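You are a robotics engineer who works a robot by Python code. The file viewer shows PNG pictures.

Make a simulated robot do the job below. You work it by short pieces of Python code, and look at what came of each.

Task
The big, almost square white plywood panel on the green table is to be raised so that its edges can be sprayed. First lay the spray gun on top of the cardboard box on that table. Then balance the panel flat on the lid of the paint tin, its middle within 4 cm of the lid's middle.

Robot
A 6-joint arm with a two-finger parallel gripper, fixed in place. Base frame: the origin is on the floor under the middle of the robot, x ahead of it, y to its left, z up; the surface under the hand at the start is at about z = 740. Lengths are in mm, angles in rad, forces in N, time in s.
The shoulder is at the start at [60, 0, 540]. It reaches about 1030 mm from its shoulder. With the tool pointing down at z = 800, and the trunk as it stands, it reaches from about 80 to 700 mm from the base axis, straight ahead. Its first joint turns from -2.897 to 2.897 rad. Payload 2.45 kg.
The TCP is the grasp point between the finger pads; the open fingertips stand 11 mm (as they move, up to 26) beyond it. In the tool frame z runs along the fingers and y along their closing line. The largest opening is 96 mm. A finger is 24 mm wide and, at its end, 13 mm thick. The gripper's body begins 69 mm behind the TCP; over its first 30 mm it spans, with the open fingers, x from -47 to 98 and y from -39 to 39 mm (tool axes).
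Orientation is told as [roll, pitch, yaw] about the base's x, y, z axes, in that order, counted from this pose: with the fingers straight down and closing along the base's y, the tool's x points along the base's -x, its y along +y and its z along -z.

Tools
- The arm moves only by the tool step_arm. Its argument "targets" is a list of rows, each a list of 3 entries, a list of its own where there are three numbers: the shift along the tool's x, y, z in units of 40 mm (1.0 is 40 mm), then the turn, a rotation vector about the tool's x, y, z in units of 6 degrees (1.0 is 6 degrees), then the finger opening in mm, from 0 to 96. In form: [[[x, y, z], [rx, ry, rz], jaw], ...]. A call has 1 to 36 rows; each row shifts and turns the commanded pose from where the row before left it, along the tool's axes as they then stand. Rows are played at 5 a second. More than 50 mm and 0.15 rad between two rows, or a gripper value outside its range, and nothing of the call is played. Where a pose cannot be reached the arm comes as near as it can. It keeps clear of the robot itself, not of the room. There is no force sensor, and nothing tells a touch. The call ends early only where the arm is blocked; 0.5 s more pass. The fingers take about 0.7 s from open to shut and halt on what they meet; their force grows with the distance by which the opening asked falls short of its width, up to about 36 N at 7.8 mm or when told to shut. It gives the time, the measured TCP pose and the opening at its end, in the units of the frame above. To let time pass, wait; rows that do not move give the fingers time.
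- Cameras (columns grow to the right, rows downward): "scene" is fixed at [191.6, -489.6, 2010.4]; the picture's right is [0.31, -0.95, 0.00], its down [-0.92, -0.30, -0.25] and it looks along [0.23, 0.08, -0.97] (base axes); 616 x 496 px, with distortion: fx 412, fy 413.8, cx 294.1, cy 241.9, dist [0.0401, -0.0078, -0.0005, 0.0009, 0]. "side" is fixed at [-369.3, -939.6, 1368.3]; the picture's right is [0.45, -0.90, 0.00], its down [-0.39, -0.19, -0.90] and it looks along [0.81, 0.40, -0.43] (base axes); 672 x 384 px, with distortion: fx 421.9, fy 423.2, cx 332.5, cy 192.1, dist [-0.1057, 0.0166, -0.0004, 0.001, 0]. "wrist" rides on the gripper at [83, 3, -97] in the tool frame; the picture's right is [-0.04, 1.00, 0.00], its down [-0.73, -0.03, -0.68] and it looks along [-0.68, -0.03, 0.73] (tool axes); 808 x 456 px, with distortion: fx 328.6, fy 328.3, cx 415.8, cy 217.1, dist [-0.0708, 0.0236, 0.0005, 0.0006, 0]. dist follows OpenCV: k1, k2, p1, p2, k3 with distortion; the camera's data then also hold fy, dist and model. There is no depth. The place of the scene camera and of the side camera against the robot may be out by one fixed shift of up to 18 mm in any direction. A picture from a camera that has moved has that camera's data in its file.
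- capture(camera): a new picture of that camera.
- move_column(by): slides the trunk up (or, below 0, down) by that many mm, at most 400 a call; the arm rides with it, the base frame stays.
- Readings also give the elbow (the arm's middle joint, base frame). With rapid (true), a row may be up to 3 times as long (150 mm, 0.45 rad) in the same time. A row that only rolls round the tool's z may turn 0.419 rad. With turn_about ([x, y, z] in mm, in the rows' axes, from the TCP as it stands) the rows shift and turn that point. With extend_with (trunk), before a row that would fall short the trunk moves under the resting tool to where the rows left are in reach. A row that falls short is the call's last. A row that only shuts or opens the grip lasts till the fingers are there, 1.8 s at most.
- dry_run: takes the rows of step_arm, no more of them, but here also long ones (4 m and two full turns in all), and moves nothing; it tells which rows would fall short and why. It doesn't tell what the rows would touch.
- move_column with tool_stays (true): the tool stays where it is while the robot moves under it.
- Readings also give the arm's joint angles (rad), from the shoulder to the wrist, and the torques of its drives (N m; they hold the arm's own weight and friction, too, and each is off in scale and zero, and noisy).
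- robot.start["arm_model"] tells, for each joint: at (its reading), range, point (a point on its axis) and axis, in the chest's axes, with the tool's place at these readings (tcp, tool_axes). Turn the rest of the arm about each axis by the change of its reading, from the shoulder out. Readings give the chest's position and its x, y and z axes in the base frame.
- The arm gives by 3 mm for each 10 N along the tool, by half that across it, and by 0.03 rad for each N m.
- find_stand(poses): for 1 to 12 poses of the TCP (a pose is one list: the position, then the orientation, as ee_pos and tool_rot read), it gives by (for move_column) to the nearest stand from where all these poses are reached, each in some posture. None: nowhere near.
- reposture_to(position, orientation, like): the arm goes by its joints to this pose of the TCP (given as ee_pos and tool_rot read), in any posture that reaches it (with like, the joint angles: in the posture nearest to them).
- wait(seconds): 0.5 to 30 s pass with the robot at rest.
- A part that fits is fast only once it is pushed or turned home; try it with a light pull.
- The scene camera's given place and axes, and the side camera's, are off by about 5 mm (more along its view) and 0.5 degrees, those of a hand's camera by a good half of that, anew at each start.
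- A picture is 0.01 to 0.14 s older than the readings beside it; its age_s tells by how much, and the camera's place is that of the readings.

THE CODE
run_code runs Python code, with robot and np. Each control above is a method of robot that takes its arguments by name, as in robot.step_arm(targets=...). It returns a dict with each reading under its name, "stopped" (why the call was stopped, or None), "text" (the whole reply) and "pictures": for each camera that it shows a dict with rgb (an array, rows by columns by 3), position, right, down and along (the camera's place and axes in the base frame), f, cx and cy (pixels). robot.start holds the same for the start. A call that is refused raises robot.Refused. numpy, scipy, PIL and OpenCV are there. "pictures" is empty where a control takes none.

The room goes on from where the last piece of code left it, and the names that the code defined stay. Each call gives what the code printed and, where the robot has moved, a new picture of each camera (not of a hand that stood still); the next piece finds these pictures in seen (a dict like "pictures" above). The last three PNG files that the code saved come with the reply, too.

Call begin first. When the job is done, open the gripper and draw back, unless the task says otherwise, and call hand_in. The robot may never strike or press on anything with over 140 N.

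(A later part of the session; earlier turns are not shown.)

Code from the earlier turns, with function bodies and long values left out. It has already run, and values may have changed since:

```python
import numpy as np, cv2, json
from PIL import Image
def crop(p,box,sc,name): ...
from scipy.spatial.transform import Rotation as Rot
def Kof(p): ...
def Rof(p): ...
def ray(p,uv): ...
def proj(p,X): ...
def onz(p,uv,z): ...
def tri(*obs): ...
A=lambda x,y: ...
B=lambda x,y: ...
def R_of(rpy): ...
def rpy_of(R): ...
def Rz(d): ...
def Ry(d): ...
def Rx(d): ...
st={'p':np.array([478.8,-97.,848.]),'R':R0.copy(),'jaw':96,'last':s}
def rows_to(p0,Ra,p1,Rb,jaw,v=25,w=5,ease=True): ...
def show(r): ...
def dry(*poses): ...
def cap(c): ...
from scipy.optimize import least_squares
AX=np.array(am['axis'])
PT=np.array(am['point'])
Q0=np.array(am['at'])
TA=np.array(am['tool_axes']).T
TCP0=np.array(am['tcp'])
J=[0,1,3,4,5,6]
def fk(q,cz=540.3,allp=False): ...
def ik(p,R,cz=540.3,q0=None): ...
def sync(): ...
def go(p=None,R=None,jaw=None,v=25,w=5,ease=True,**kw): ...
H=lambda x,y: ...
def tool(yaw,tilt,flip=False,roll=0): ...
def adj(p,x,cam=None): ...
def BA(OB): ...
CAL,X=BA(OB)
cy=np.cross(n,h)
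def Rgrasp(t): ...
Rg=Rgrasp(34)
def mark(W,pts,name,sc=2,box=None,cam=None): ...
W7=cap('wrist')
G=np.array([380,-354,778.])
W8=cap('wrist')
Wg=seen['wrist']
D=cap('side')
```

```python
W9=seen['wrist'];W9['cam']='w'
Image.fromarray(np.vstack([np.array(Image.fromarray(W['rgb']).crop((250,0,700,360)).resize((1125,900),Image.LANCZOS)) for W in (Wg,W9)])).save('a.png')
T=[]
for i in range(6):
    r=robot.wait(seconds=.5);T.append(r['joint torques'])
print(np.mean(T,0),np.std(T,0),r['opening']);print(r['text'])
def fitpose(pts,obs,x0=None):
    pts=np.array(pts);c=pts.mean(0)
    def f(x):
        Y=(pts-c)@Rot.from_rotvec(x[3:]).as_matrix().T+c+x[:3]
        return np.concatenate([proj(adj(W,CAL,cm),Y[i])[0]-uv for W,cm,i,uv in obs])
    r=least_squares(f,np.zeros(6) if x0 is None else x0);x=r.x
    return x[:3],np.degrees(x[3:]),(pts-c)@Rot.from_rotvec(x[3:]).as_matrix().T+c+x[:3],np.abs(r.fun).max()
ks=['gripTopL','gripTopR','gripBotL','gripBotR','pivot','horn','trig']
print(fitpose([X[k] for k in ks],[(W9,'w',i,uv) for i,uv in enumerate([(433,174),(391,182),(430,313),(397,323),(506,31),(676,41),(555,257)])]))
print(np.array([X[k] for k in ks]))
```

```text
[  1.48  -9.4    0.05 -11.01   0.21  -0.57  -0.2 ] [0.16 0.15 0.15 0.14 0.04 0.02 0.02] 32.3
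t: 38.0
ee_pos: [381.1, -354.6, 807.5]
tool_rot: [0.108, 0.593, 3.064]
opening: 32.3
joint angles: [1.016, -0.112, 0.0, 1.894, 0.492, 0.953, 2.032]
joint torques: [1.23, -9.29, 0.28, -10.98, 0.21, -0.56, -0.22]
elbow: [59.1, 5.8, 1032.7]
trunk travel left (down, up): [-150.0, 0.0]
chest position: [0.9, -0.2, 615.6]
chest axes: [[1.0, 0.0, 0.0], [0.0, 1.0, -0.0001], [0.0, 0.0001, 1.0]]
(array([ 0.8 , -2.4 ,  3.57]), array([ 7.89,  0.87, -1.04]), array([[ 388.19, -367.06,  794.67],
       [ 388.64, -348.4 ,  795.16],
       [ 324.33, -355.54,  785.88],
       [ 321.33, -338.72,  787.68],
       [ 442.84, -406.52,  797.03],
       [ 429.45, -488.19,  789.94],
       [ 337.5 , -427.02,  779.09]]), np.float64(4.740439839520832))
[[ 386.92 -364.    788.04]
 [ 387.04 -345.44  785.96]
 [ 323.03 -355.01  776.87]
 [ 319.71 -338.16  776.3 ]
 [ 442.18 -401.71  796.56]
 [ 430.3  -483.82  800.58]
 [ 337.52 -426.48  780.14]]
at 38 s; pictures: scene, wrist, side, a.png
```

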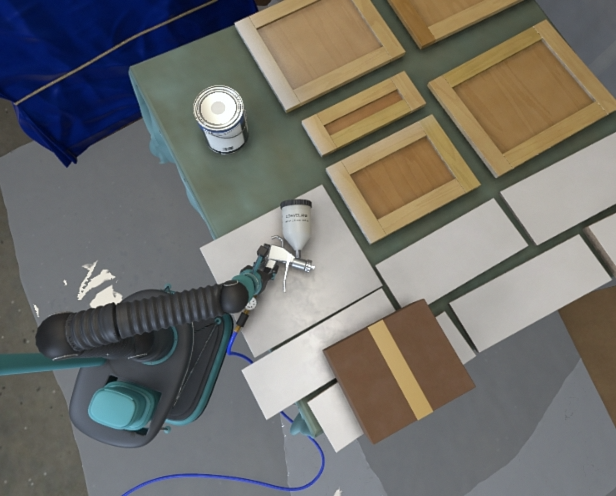

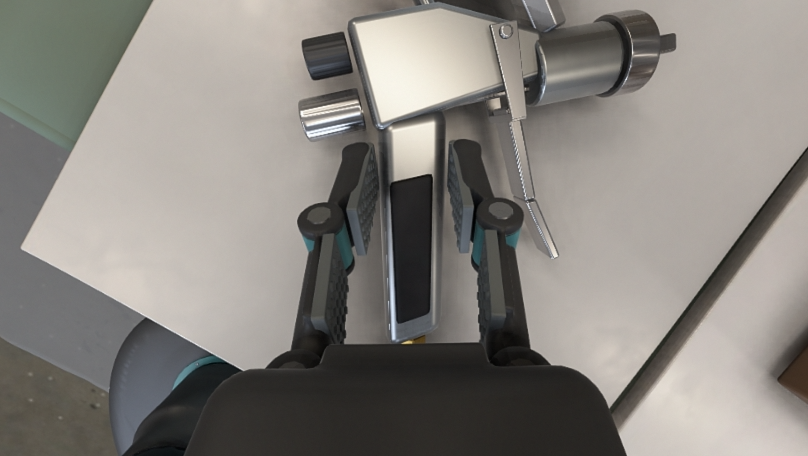

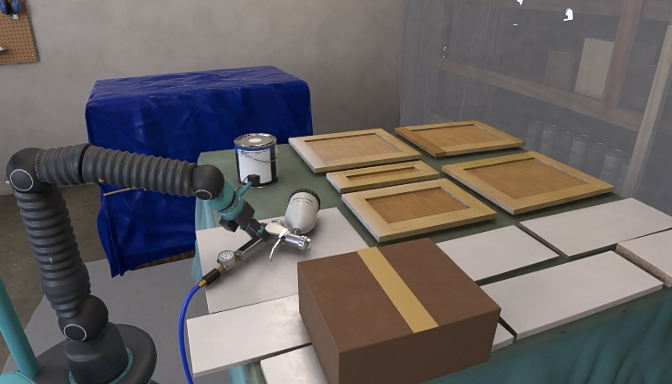

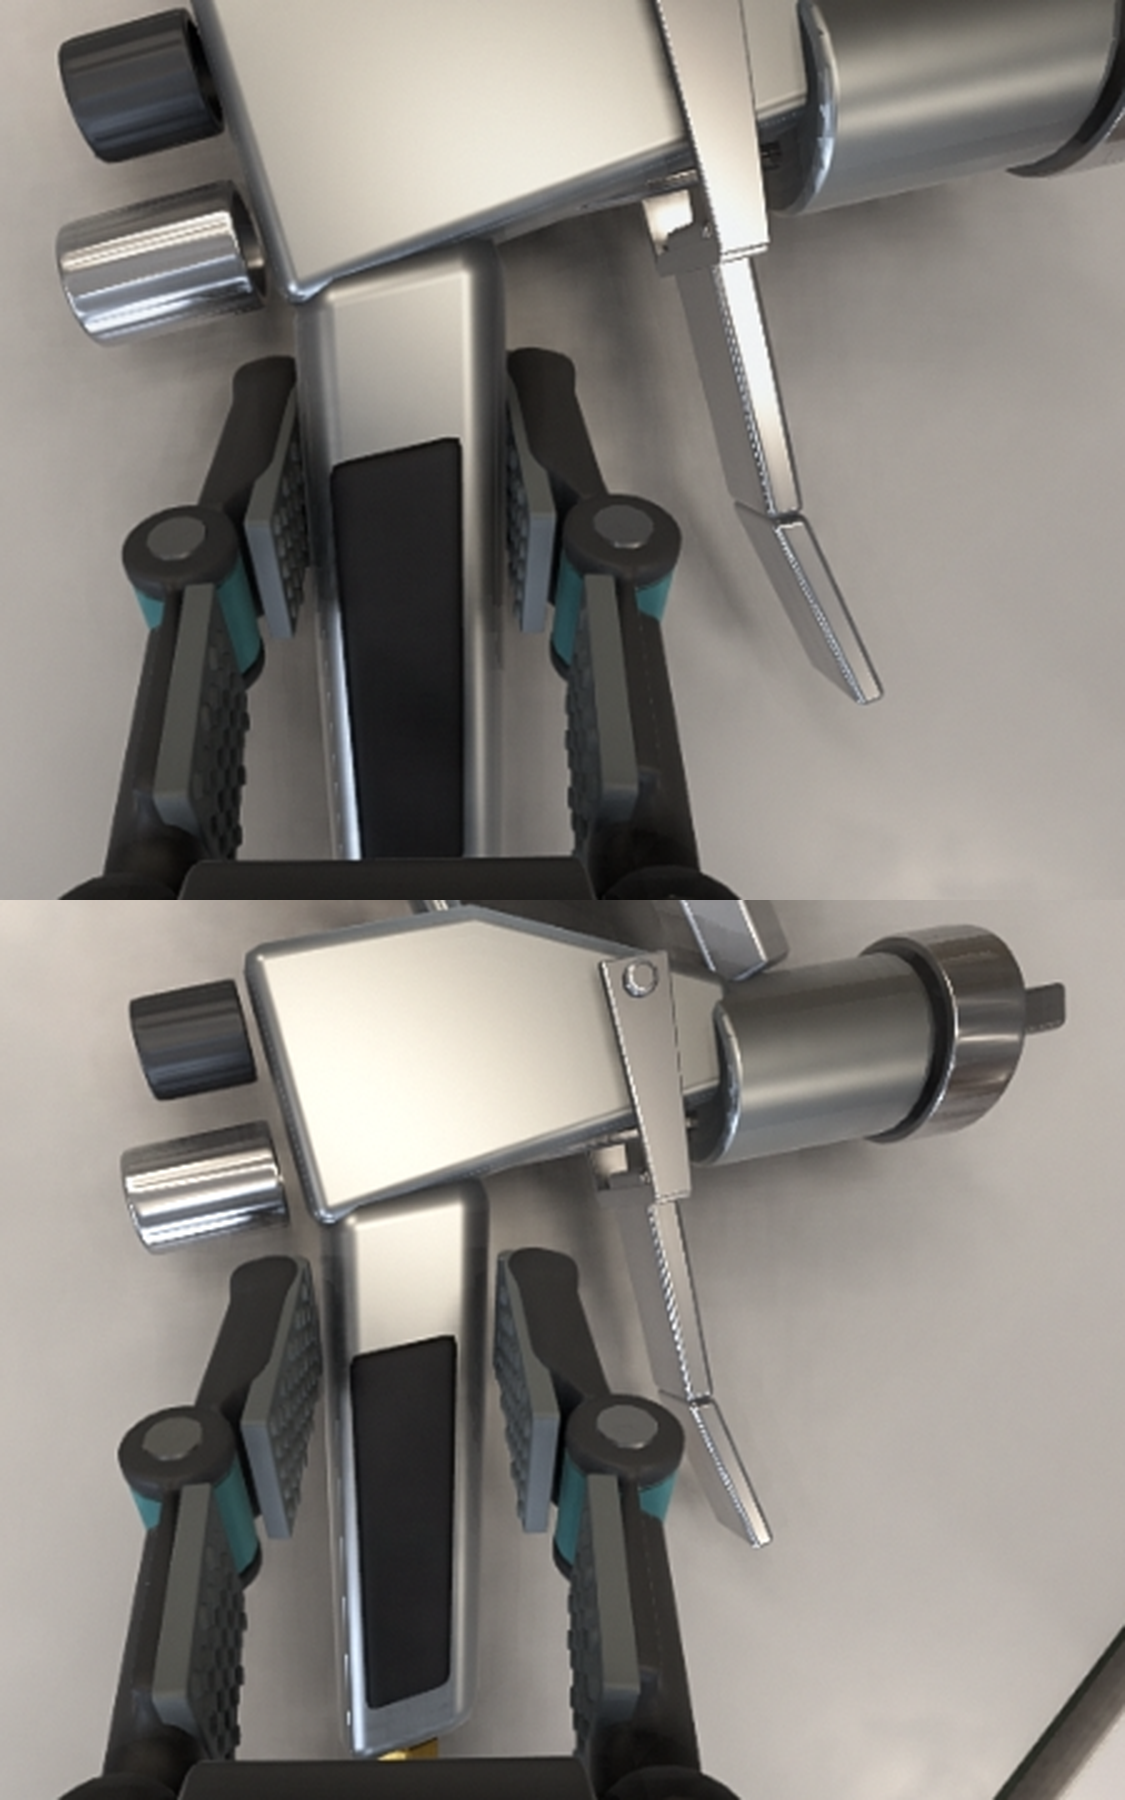

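```python
go(G+[0,0,21],v=4)
go(jaw=48)
robot.wait(seconds=1)
W10=cap('wrist');W10['cam']='w';mark(W10,[X[k] for k in ks],'a.png')
```

```text
t 39.2 pos [378.5, -354.4, 804.8] rot [0.117, 0.598, 3.071] open 31.4 stopped None
   err [-1.5 -0.4  5.8] [-0.57 -0.37 -0.03] q [1.016, -0.113, 0.0, 1.909, 0.497, 0.934, 2.018] tq [1.32, -2.3, -0.25, -5.53, -0.6, -0.27, -0.12] trunk [-150.0, 0.0]
t 40.4 pos [381.6, -353.7, 797.7] rot [0.109, 0.593, 3.065] open 47.6 stopped None
   err [ 1.6  0.3 -1.3] [-0.17 -0.11 -0.12] q [1.014, -0.106, 0.0, 1.916, 0.501, 0.929, 2.016] tq [0.67, -10.41, 0.07, -12.13, 0.55, -0.45, -0.07] trunk [-150.0, 0.0]
at 41 s; pictures: scene, wrist, side, a.png
```

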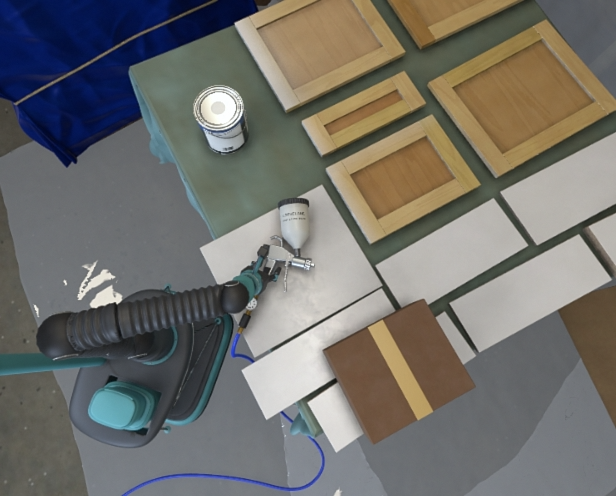

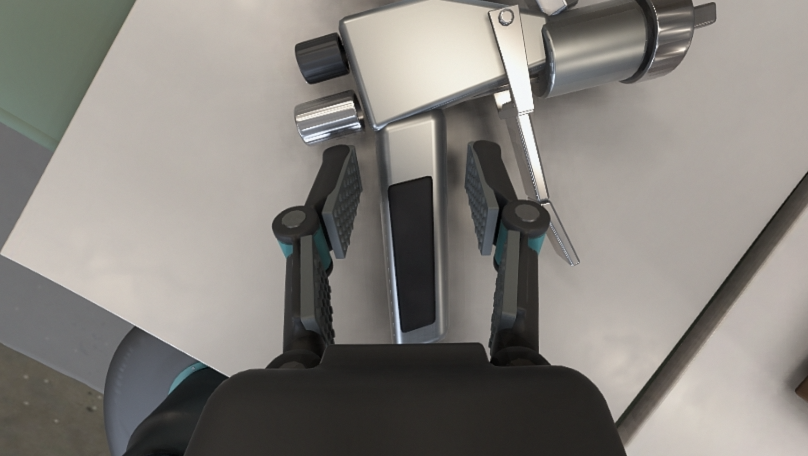

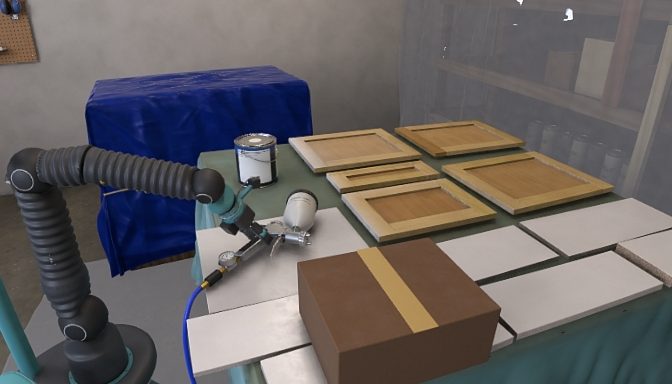

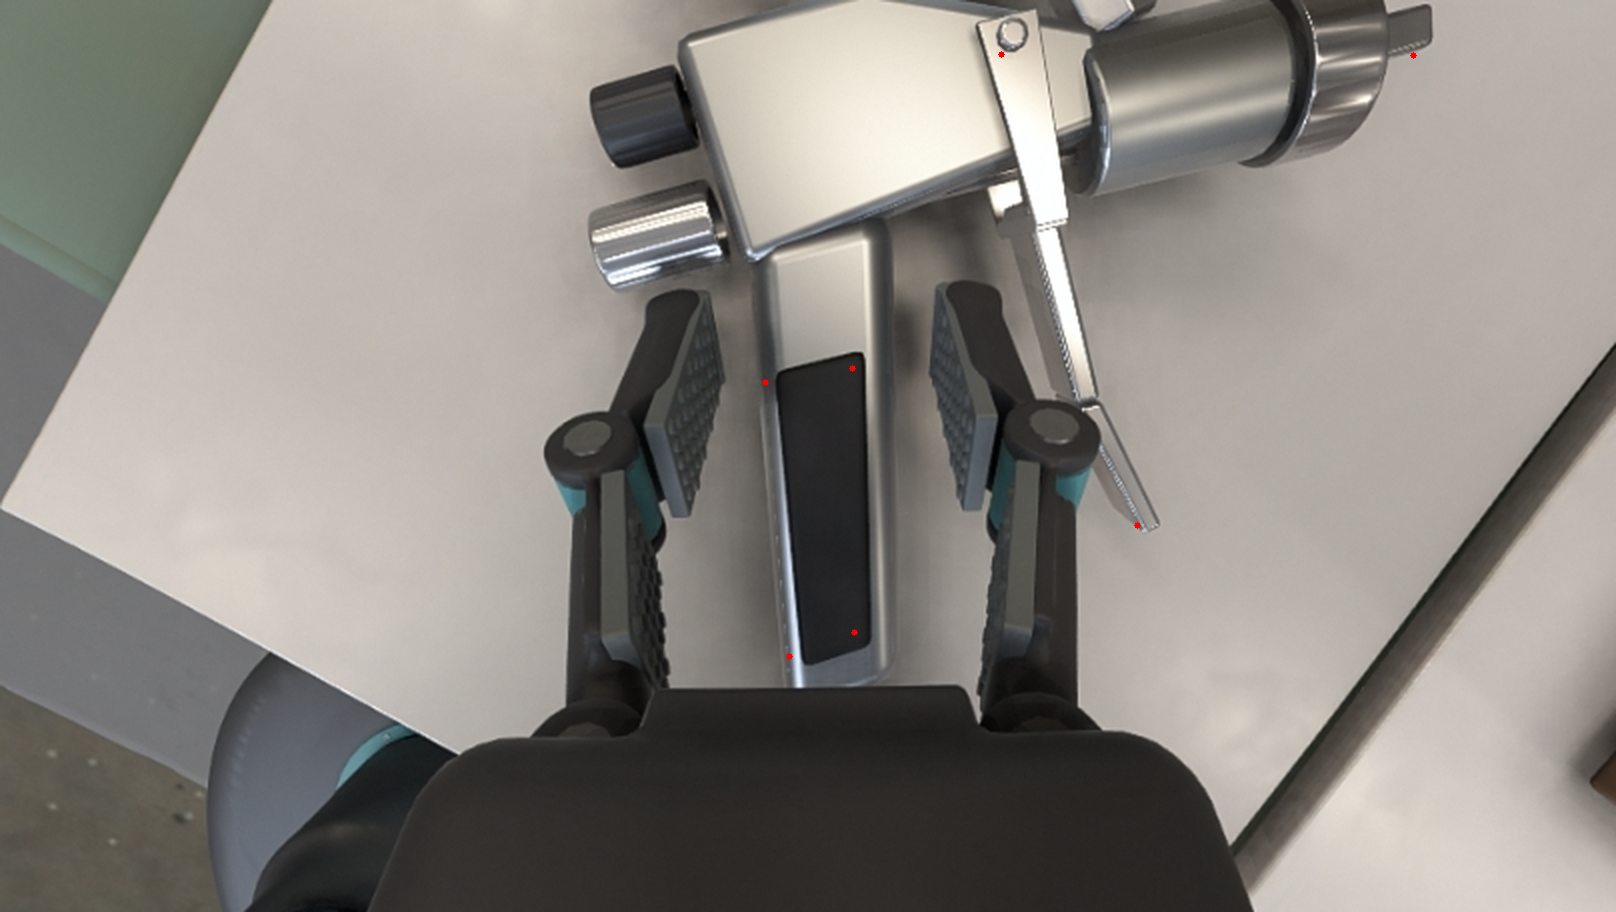

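```python
def avg(n=4):
    T=[]
    for i in range(n):
        r=robot.wait(seconds=.5);T.append(r['joint torques'])
    st['last']=r
    print('  avg tq',np.mean(T,0),'open',r['opening'],'pos',r['ee_pos'],r['tool_rot']);return np.mean(T,0)
G=np.array([382,-355,779.])
go(G,v=8);avg(2)
go(jaw=0);avg(3)
Wa=cap('wrist')
go(G+[0,0,6],v=3);avg(2)
Wb=cap('wrist')
def pair(Ws,name='a.png',box=(250,0,700,360),sc=1.8):
    Image.fromarray(np.hstack([np.array(Image.fromarray(W['rgb']).crop(box).resize((int((box[2]-box[0])*sc),int((box[3]-box[1])*sc)),Image.LANCZOS)) for W in Ws])).save(name)
pair((Wa,Wb))
```

```text
t 42.8 pos [382.5, -355.6, 777.8] rot [0.107, 0.597, 3.064] open 47.6 stopped None
   err [ 0.5 -0.6 -1.2] [-0.1  -0.35 -0.11] q [1.012, -0.096, 0.0, 1.958, 0.522, 0.881, 1.984] tq [0.75, -10.31, -0.1, -11.33, 0.53, -0.66, -0.11] trunk [-150.0, 0.0]
  avg tq [  0.91 -10.65  -0.1  -11.66   0.53  -0.55  -0.12] open 47.6 pos [382.5, -355.6, 777.9] [0.107, 0.597, 3.064]
t 45.0 pos [382.3, -356.0, 778.1] rot [0.107, 0.597, 3.062] open 31.2 stopped None
   err [ 0.3 -1.  -0.9] [-0.1  -0.35 -0.22] q [1.012, -0.096, 0.0, 1.958, 0.522, 0.88, 1.986] tq [0.32, -10.26, 0.02, -10.86, 0.62, -0.17, -0.19] trunk [-150.0, 0.0]
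  avg tq [  0.25 -10.3   -0.03 -10.74   0.59  -0.08  -0.16] open 31.2 pos [382.3, -355.9, 778.1] [0.107, 0.597, 3.062]
t 47.4 pos [382.7, -355.7, 780.1] rot [0.098, 0.584, 3.058] open 31.2 stopped None
   err [ 0.7 -0.7 -4.9] [ 0.39  0.36 -0.17] q [1.011, -0.091, 0.0, 1.943, 0.506, 0.899, 2.004] tq [0.01, -14.88, 0.02, -16.19, 1.32, -1.4, -0.2] trunk [-150.0, 0.0]
  avg tq [  0.7  -15.32   0.01 -16.48   1.49  -1.64  -0.24] open 31.2 pos [383.0, -355.9, 780.6] [0.1, 0.587, 3.061]
at 49 s; pictures: scene, wrist, side, a.png
```

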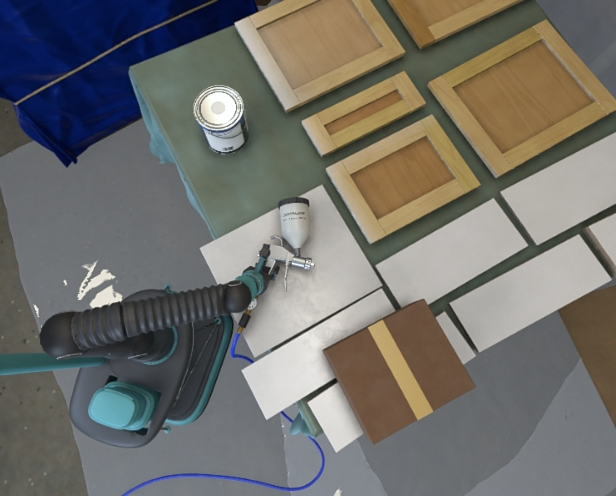

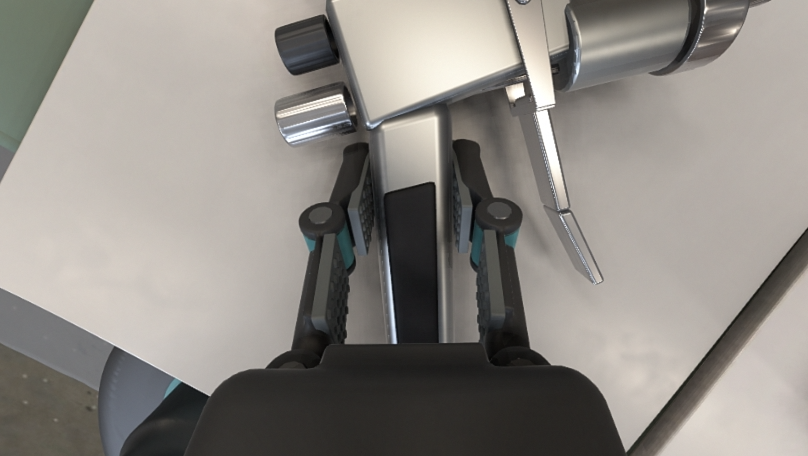

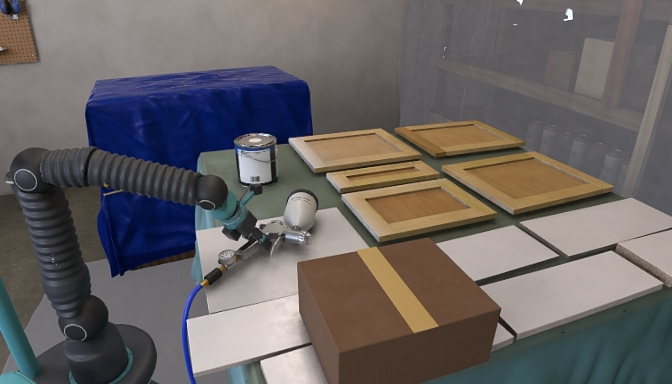

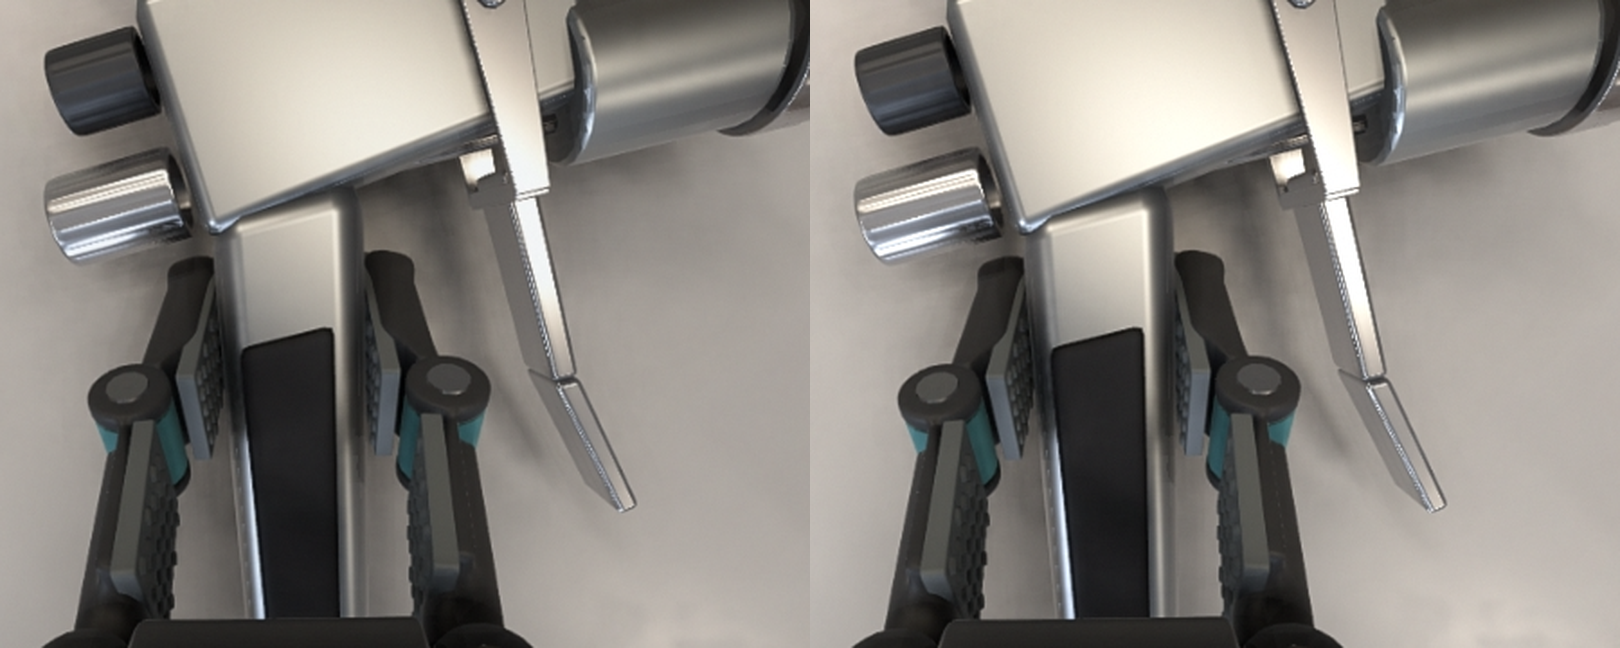

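```python
def shift(Wa,Wb,box):
    a=cv2.cvtColor(Wa['rgb'],cv2.COLOR_RGB2GRAY).astype(np.float32);b=cv2.cvtColor(Wb['rgb'],cv2.COLOR_RGB2GRAY).astype(np.float32)
    x0,y0,x1,y1=box;m=30;X0,Y0=max(0,x0-m),max(0,y0-m)
    r=cv2.matchTemplate(b[Y0:y1+m,X0:x1+m],a[y0:y1,x0:x1],cv2.TM_CCOEFF_NORMED);_,v,_,l=cv2.minMaxLoc(r)
    return (l[0]+X0-x0,l[1]+Y0-y0,round(v,2))
for dz in (12,18):
    go(G+[0,0,dz],v=3);avg(2)
    Wb=cap('wrist');sh=[shift(Wa,Wb,b) for b in ((270,75,360,150),(550,200,610,290),(560,10,690,100))];print(sh)
    if max(abs(a[0])+abs(a[1]) for a in sh)>10: break
pair((Wa,Wb))
```

```text
t 49.6 pos [381.1, -354.7, 791.2] rot [0.106, 0.587, 3.064] open 31.2 stopped None
   err [-0.9  0.3  0.2] [-0.    0.22 -0.08] q [1.011, -0.099, 0.0, 1.925, 0.499, 0.92, 2.012] tq [1.35, -15.23, -0.27, -16.26, 1.37, -1.73, -0.12] trunk [-150.0, 0.0]
  avg tq [  1.07 -15.49   0.24 -16.21   1.36  -1.64  -0.18] open 31.2 pos [381.1, -354.8, 791.1] [0.107, 0.587, 3.064]
[(0, -3, 0.84), (2, -1, 0.77), (-3, 1, 0.92)]
t 52.2 pos [381.3, -355.4, 796.3] rot [0.106, 0.586, 3.064] open 31.2 stopped None
   err [-0.7 -0.4 -0.7] [ 0.    0.28 -0.08] q [1.011, -0.101, 0.0, 1.913, 0.494, 0.929, 2.019] tq [1.28, -15.89, -0.05, -16.53, 1.56, -1.72, -0.22] trunk [-150.0, 0.0]
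  avg tq [  0.9  -15.25  -0.12 -16.38   1.41  -1.65  -0.2 ] open 31.2 pos [381.3, -355.4, 796.2] [0.106, 0.587, 3.063]
[(1, -5, 0.77), (2, -2, 0.68), (-4, 1, 0.88)]
at 53 s; pictures: scene, wrist, side, a.png
```

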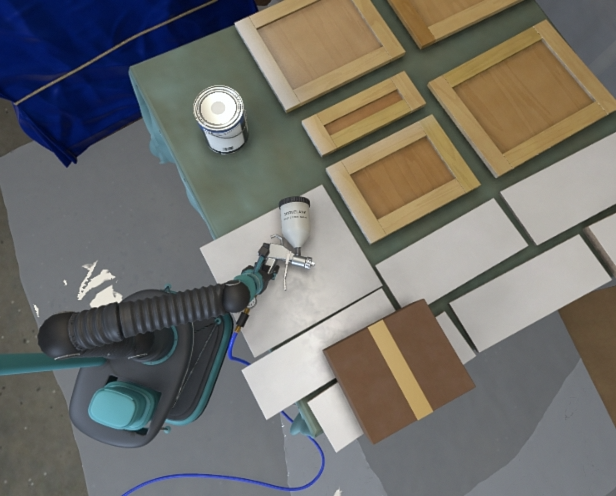

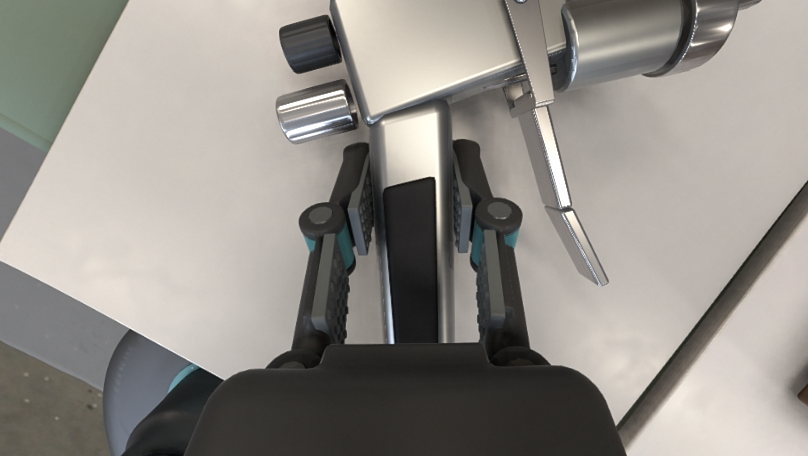

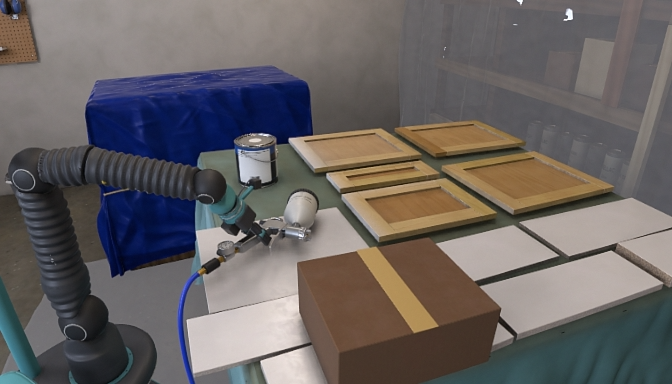

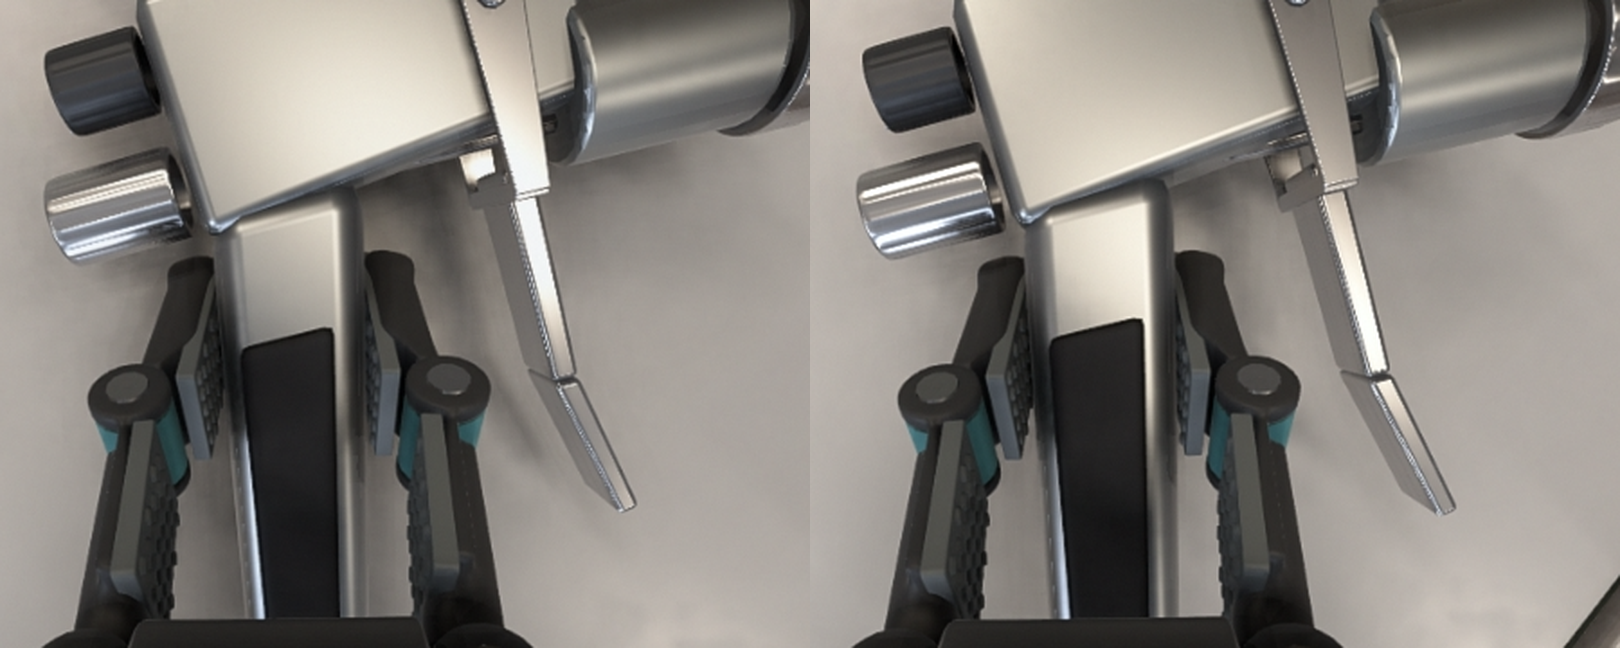

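```python
def tiltby(R,d):
    return Rot.from_rotvec(-cy*np.radians(d)).as_matrix()@R
print(Rg[:,2],tiltby(Rg,10)[:,2])
Ws=[Wb]
for d in (4,8,12):
    go(G+[0,0,18],tiltby(Rg,d),w=1.5);avg(1)
    W=cap('wrist');print([shift(Ws[-1],W,b) for b in ((270,75,360,150),(550,200,610,290),(560,10,690,100))]);Ws.append(W)
pair((Ws[0],Ws[-1]))
D=cap('side');crop(D,(170,160,350,320),6,'b.png')
```

```text
[ 0.54 -0.15 -0.83] [ 0.68 -0.16 -0.72]
t 54.4 pos [381.0, -355.2, 796.7] rot [0.111, 0.655, 3.074] open 31.2 stopped None
   err [-1.  -0.2 -0.3] [ 0.02  0.3  -0.02] q [1.038, -0.115, 0.0, 1.95, 0.593, 0.897, 1.929] tq [0.49, -15.15, -0.19, -16.53, 1.57, -1.6, -0.19] trunk [-150.0, 0.0]
  avg tq [  0.82 -14.82   0.06 -16.4    1.72  -1.48  -0.26] open 31.2 pos [381.1, -355.2, 796.7] [0.11, 0.657, 3.072]
[(1, -4, 0.88), (3, -2, 0.83), (-3, 0, 0.93)]
t 56.3 pos [382.6, -356.2, 796.1] rot [0.118, 0.719, 3.087] open 31.2 stopped None
   err [ 0.6 -1.2 -0.9] [0.02 0.61 0.11] q [1.061, -0.122, 0.0, 1.984, 0.695, 0.867, 1.831] tq [0.91, -15.4, -0.03, -17.66, 2.1, -1.45, -0.15] trunk [-150.0, 0.0]
  avg tq [  0.82 -15.6    0.04 -17.42   2.19  -1.54  -0.16] open 31.2 pos [382.5, -356.1, 796.3] [0.121, 0.72, 3.087]
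[(0, -2, 0.95), (2, -1, 0.91), (-2, 0, 0.95)]
t 58.1 pos [381.6, -355.8, 796.1] rot [0.126, 0.788, 3.097] open 31.2 stopped None
   err [-0.4 -0.8 -0.9] [0.02 0.62 0.02] q [1.089, -0.134, 0.0, 2.021, 0.806, 0.852, 1.726] tq [0.3, -15.21, -0.13, -17.77, 2.32, -1.23, -0.19] trunk [-150.0, 0.0]
  avg tq [  0.69 -15.26  -0.07 -17.35   2.41  -1.25  -0.13] open 31.2 pos [381.8, -355.8, 796.0] [0.126, 0.788, 3.097]
[(0, 0, 0.97), (0, 0, 0.98), (0, 0, 0.99)]
at 59 s; pictures: scene, wrist, side, a.png, b.png
```

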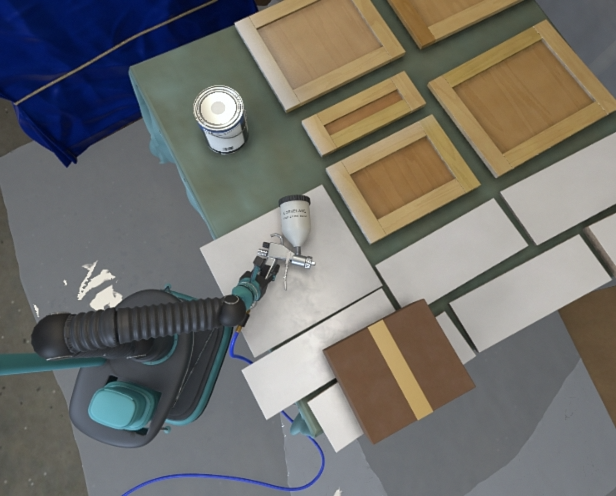

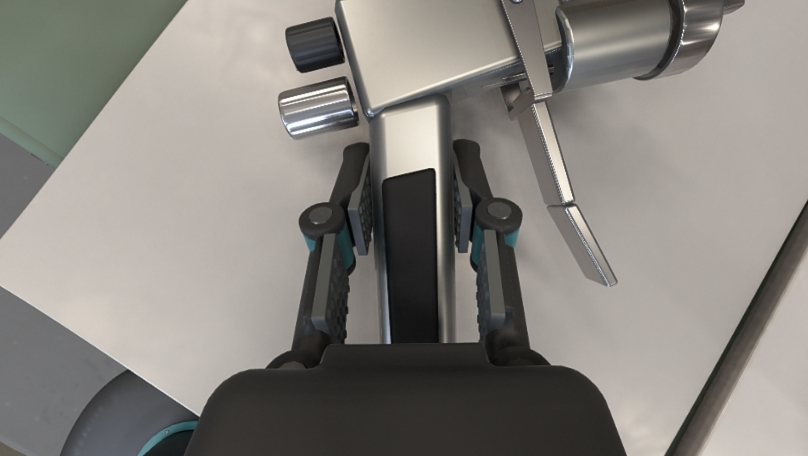

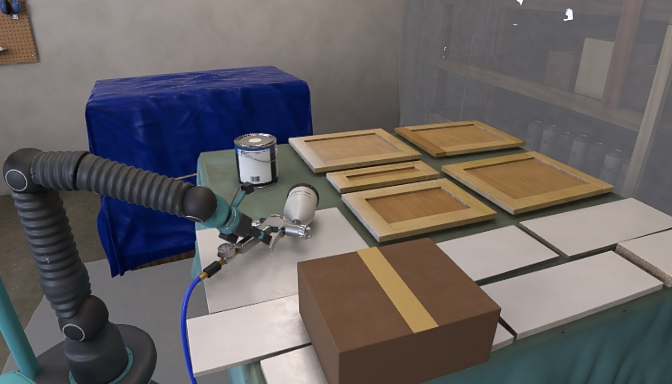

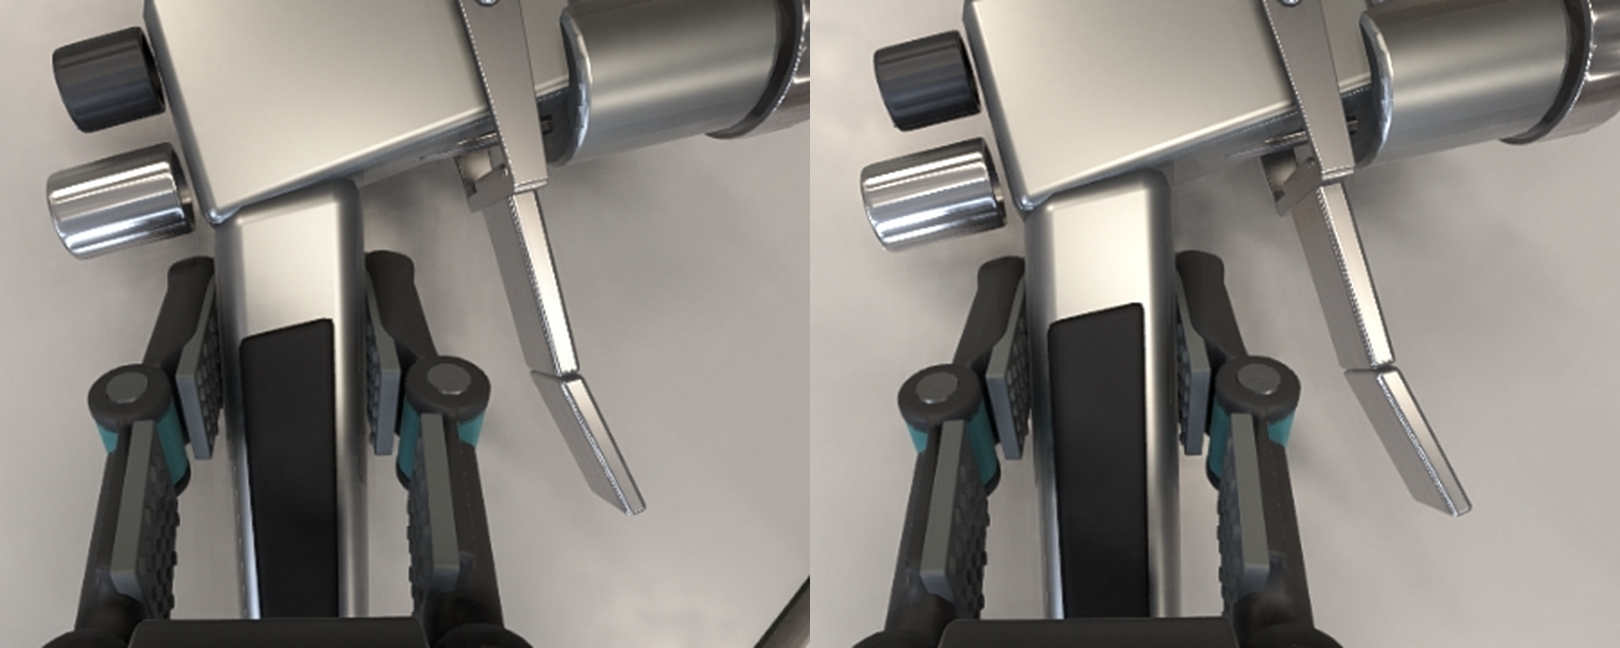

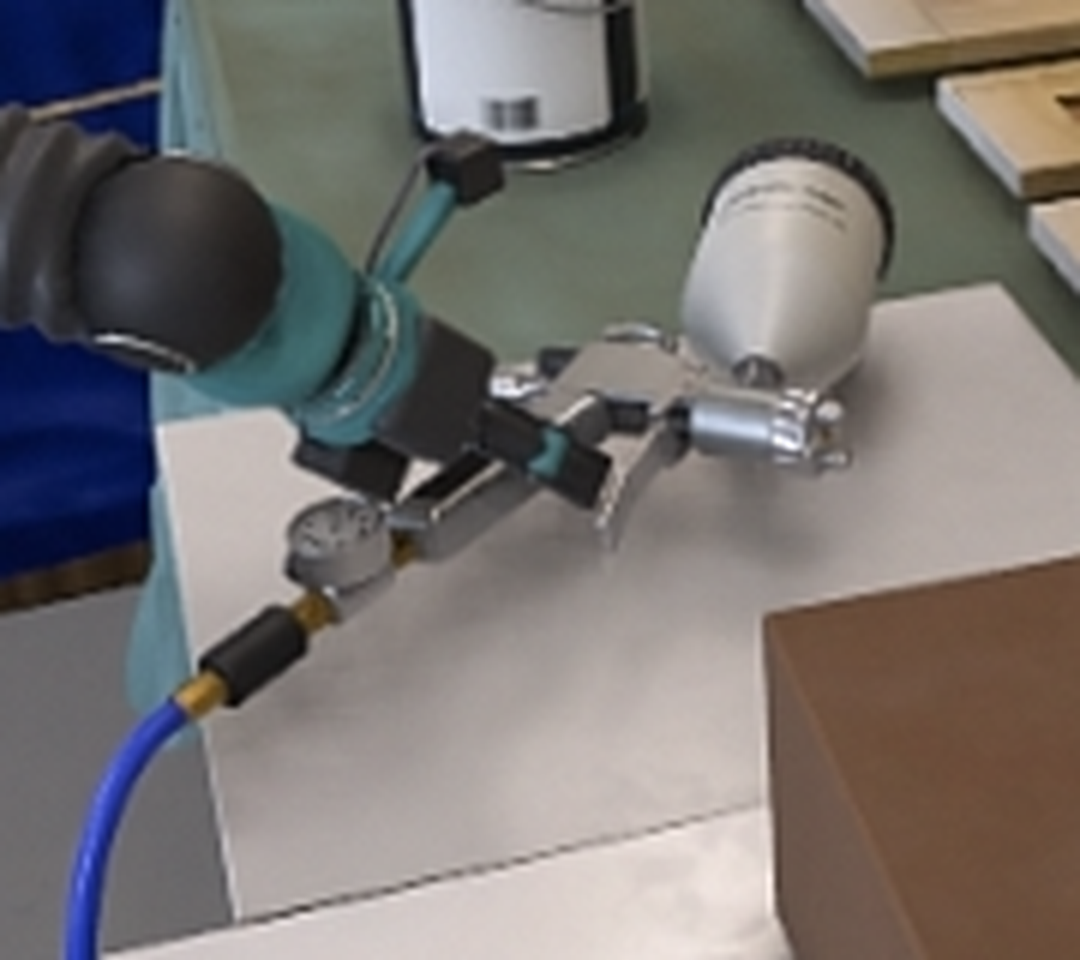

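```python
BX=((275,75,360,150),(550,200,620,290),(560,10,690,100),(378,160,445,200))
WL=cap('wrist');RL=tiltby(Rg,12)
def chk():
    W=cap('wrist');sh=[shift(WL,W,b) for b in BX];print('  shift',sh);return max(abs(a[0])+abs(a[1]) for a in sh)
robot.wait(seconds=5);chk()
go(G+[0,0,38],v=6);avg(2);chk()
go(G+[0,0,22],v=10);go(G+[0,0,45],v=10);avg(2);chk()
D=cap('side');crop(D,(170,160,350,320),6,'b.png')
```

```text
shift [(0, 0, 1.0), (0, 0, 1.0), (0, 0, 1.0), (0, 0, 1.0)]
t 65.9 pos [383.6, -354.8, 816.8] rot [0.128, 0.795, 3.097] open 31.2 stopped None
   err [ 1.6  0.2 -0.2] [-0.08  0.23 -0.06] q [1.091, -0.147, 0.0, 1.981, 0.787, 0.887, 1.768] tq [1.29, -15.13, -0.03, -17.65, 2.46, -1.38, -0.19] trunk [-150.0, 0.0]
  avg tq [  0.98 -15.04  -0.08 -17.58   2.38  -1.34  -0.17] open 31.2 pos [383.6, -354.8, 816.8] [0.128, 0.795, 3.097]
  shift [(0, 0, 0.98), (0, 0, 0.99), (0, 0, 0.99), (0, 0, 1.0)]
t 68.2 pos [382.1, -353.6, 801.7] rot [0.128, 0.794, 3.095] open 31.2 stopped None
   err [0.1 1.4 0.7] [-0.08  0.28 -0.18] q [1.089, -0.141, 0.0, 2.016, 0.81, 0.859, 1.731] tq [0.72, -14.47, -0.09, -17.63, 2.36, -1.2, -0.22] trunk [-150.0, 0.0]
t 69.5 pos [382.4, -356.1, 824.7] rot [0.129, 0.803, 3.097] open 31.2 stopped None
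   err [ 0.4 -1.1  0.7] [-0.14 -0.23 -0.1 ] q [1.094, -0.15, 0.0, 1.965, 0.785, 0.902, 1.778] tq [0.89, -15.07, 0.01, -17.29, 2.51, -1.32, -0.19] trunk [-150.0, 0.0]
  avg tq [  0.94 -14.88   0.19 -17.68   2.46  -1.38  -0.2 ] open 31.2 pos [382.5, -356.0, 824.5] [0.127, 0.803, 3.096]
  shift [(0, 0, 0.98), (0, 0, 0.99), (0, 0, 0.98), (0, 0, 1.0)]
at 71 s; pictures: scene, wrist, side, b.png
```

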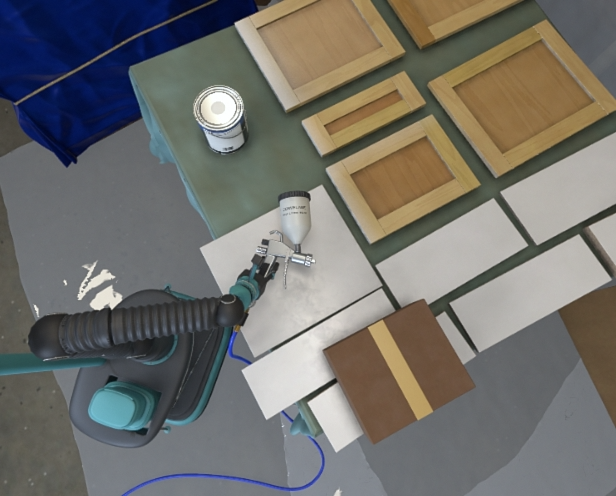

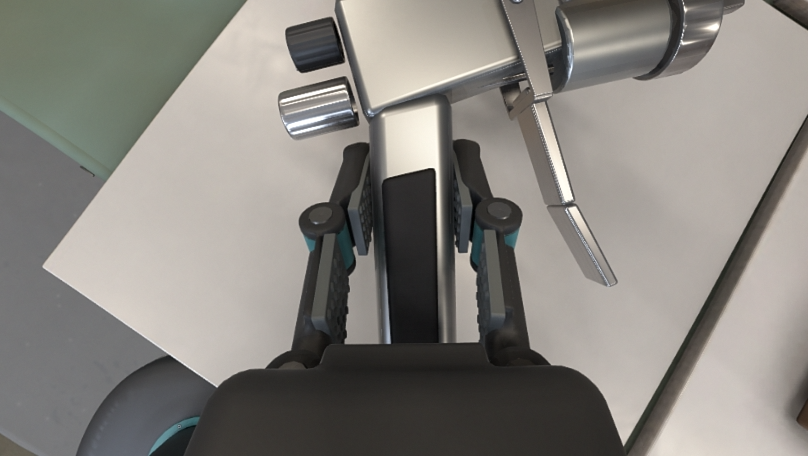

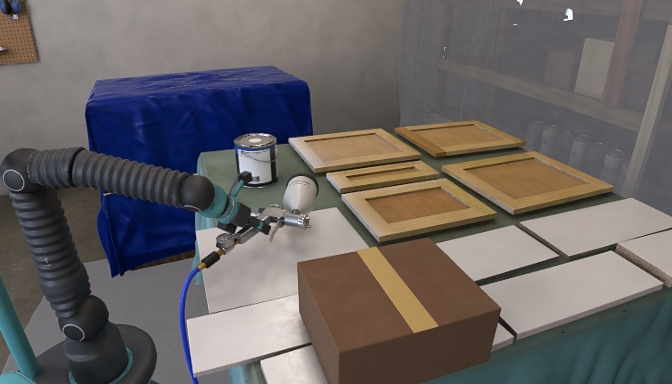

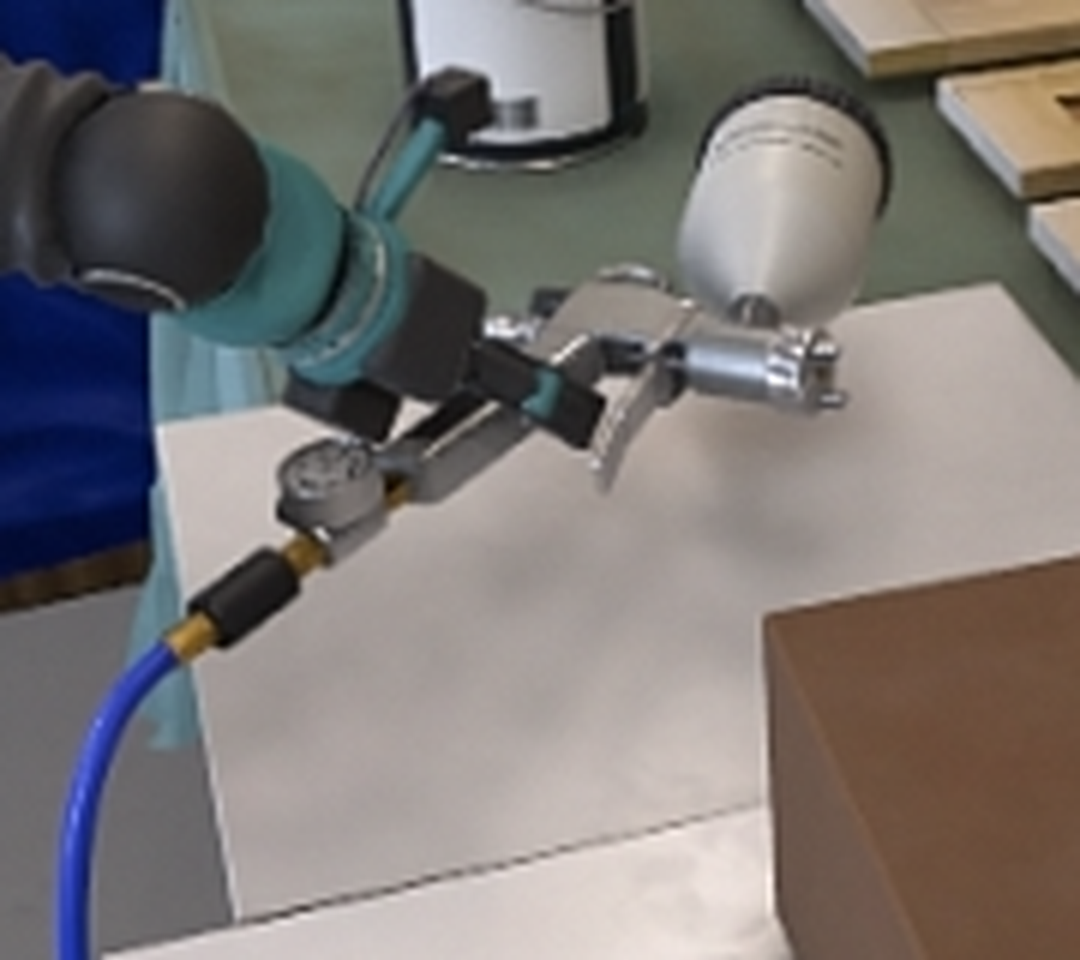

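```python
FA=[([0.227,0.051,0,1.319,0,1.772,-0.227],[1.19,-13.07,0.06,-10.49,0.03,0.01,-0.13]),
([0.225,0.143,0,0.983,0,2.012,-0.225],[1.4,-14.55,0,-9.45,0.02,0.08,-0.14]),
([0.773,0.199,0,1.058,0.002,1.883,-0.771],[1.42,-16.33,0,-9.93,-0.1,-0.11,-0.13]),
([1.096,-0.103,0,1.545,0.003,1.698,-1.096],[0.49,-9.21,0,-10.96,-0.09,0.08,-0.07]),
([1.031,0.131,0,1.283,0.002,1.728,-1.03],[0.75,-15.87,0,-10.56,0.06,-0.08,-0.09]),
([1.033,0.192,0,1.04,0.002,1.909,-1.031],[0.45,-16.51,0,-9.9,-0.04,-0.15,-0.11]),
([1.084,0.422,0,0.635,-0.063,2.014,0.635],[0.79,-21.41,0,-9.37,-0.07,-0.04,-0.1]),
([1.548,0.44,0,0.618,0.086,1.932,-0.463],[1.27,-22.02,0,-8.92,-0.02,-0.23,-0.17]),
([1.101,0.229,0,1.018,0.002,1.894,0.991],[0.18,-17.13,0,-10.27,0.03,-0.13,-0.1]),
([1.127,-0.194,0,1.754,0.475,1.21,2.035],[0.62,-6.86,0,-11.84,0.5,-0.61,-0.05]),
([1.101,-0.18,0,1.887,0.497,1.066,1.984],[0.67,-8.7,0,-11.7,0.58,-0.57,-0.08]),
([1.051,-0.136,0,1.93,0.504,0.967,1.988],[0.7,-9.32,0,-11.38,0.52,-0.66,-0.09]),
([1.016,-0.096,0,1.958,0.518,0.89,1.981],[0.88,-10.3,0,-11.55,0.59,-0.6,-0.13]),
([1.012,-0.096,0,1.958,0.522,0.881,1.984],[0.91,-10.65,0,-11.66,0.53,-0.55,-0.12])]
def frames(q):
    R=np.eye(3);t=np.zeros(3);out=[]
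    for i in J:
        a=AX[i]/np.linalg.norm(AX[i]);out.append((R@PT[i]+t,R@a))
        Ri=Rot.from_rotvec(a*(q[i]-Q0[i])).as_matrix();t=R@(PT[i]-Ri@PT[i])+t;R=R@Ri
    return out,R@TCP0+t,R@TA
def tauF(q,pt,F,first=0,last=6):
    fr,_,_=frames(q);return np.array([-(np.cross(pt-p,F)@a)/1000 if i<last else 0 for i,(p,a) in enumerate(fr)])
dn=np.array([0,0,-1.])
def feat(q):
    fr,tcp,R=frames(q);w=fr[4][0]
    base=tauF(q,w,dn)
    cols=[tauF(q,fr[2][0],dn,last=2),tauF(q,w,dn,last=3)]+[tauF(q,w+100*R[:,k],dn)-base for k in range(3)]
    return np.hstack([np.array(cols).T,np.eye(6)])
wt=1/np.array([.4,.45,.3,.07,.08,.04])
def fitgrav():
    Am=np.vstack([feat(q)*wt[:,None] for q,t in FA]);bm=np.concatenate([np.array(t)[J]*wt for q,t in FA])
    reg=np.diag([0,0,.05,.3,0,0,0,0,0,0,0]);return np.linalg.lstsq(np.vstack([Am,reg]),np.concatenate([bm,np.zeros(11)]),rcond=None)[0]
TH=fitgrav();print(TH,np.std([feat(q)@TH-np.array(t)[J] for q,t in FA],0))
def load(q,t):
    fr,tcp,R=frames(q);d=np.array(t)[J]-feat(q)@TH;b=tauF(q,tcp,dn)
    M=np.array([b,tauF(q,tcp+[1,0,0],dn)-b,tauF(q,tcp+[0,1,0],dn)-b]).T
    x=np.linalg.lstsq(M*wt[:,None],d*wt,rcond=None)[0];return 'W %.1f N, Mx %.0f My %.0f Nmm, off'%tuple(x),x[1:]/x[0],d
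print(load([1.094,-0.15,0,1.965,0.785,0.902,1.778],[0.94,-14.88,0.19,-17.68,2.46,-1.38,-0.2]))
print(load([1.011,-0.101,0,1.913,0.494,0.929,2.019],[0.9,-15.25,-0.12,-16.38,1.41,-1.65,-0.2]))
Wn=seen['wrist'];Dn=seen['side'];Sn=seen['scene']
ks2=ks+['gauge']
obs=[(Wn,'w',0,(435,169)),(Wn,'w',1,(383,179)),(Wn,'w',4,(517,0)),(Wn,'w',6,(613,285)),(Dn,'d',7,(170+322/6-.4,160+466/6-.4)),(Dn,'d',5,(170+838/6-.4,160+350/6-.4))]
print(fitpose([X[k] for k in ks2],obs))
```

```text
[35.97 29.41  0.84  0.19 13.45  0.84  1.51  0.21 -0.02 -0.11 -0.11] [0.36 0.34 0.17 0.06 0.07 0.03]
('W 11.4 N, Mx 569 My -271 Nmm, off', array([ 49.92, -23.79]), array([ 0.1 , -5.95, -5.97,  1.72, -0.93, -0.09]))
('W 9.2 N, Mx 372 My -299 Nmm, off', array([ 40.28, -32.33]), array([ 0.06, -5.04, -4.73,  0.89, -1.06, -0.09]))
(array([ 4.4 ,  1.01, 52.38]), array([-1.43,  1.57, -1.64]), array([[ 391.84, -363.68,  839.29],
       [ 392.44, -345.2 ,  836.74],
       [ 327.95, -353.13,  829.63],
       [ 325.09, -336.21,  828.72],
       [ 446.23, -402.77,  847.26],
       [ 432.15, -484.38,  853.69],
       [ 340.49, -424.88,  834.33],
       [ 275.94, -337.06,  841.64]]), np.float64(2.0245179498409698))
at 71 s; pictures: none, as the robot has not moved
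```

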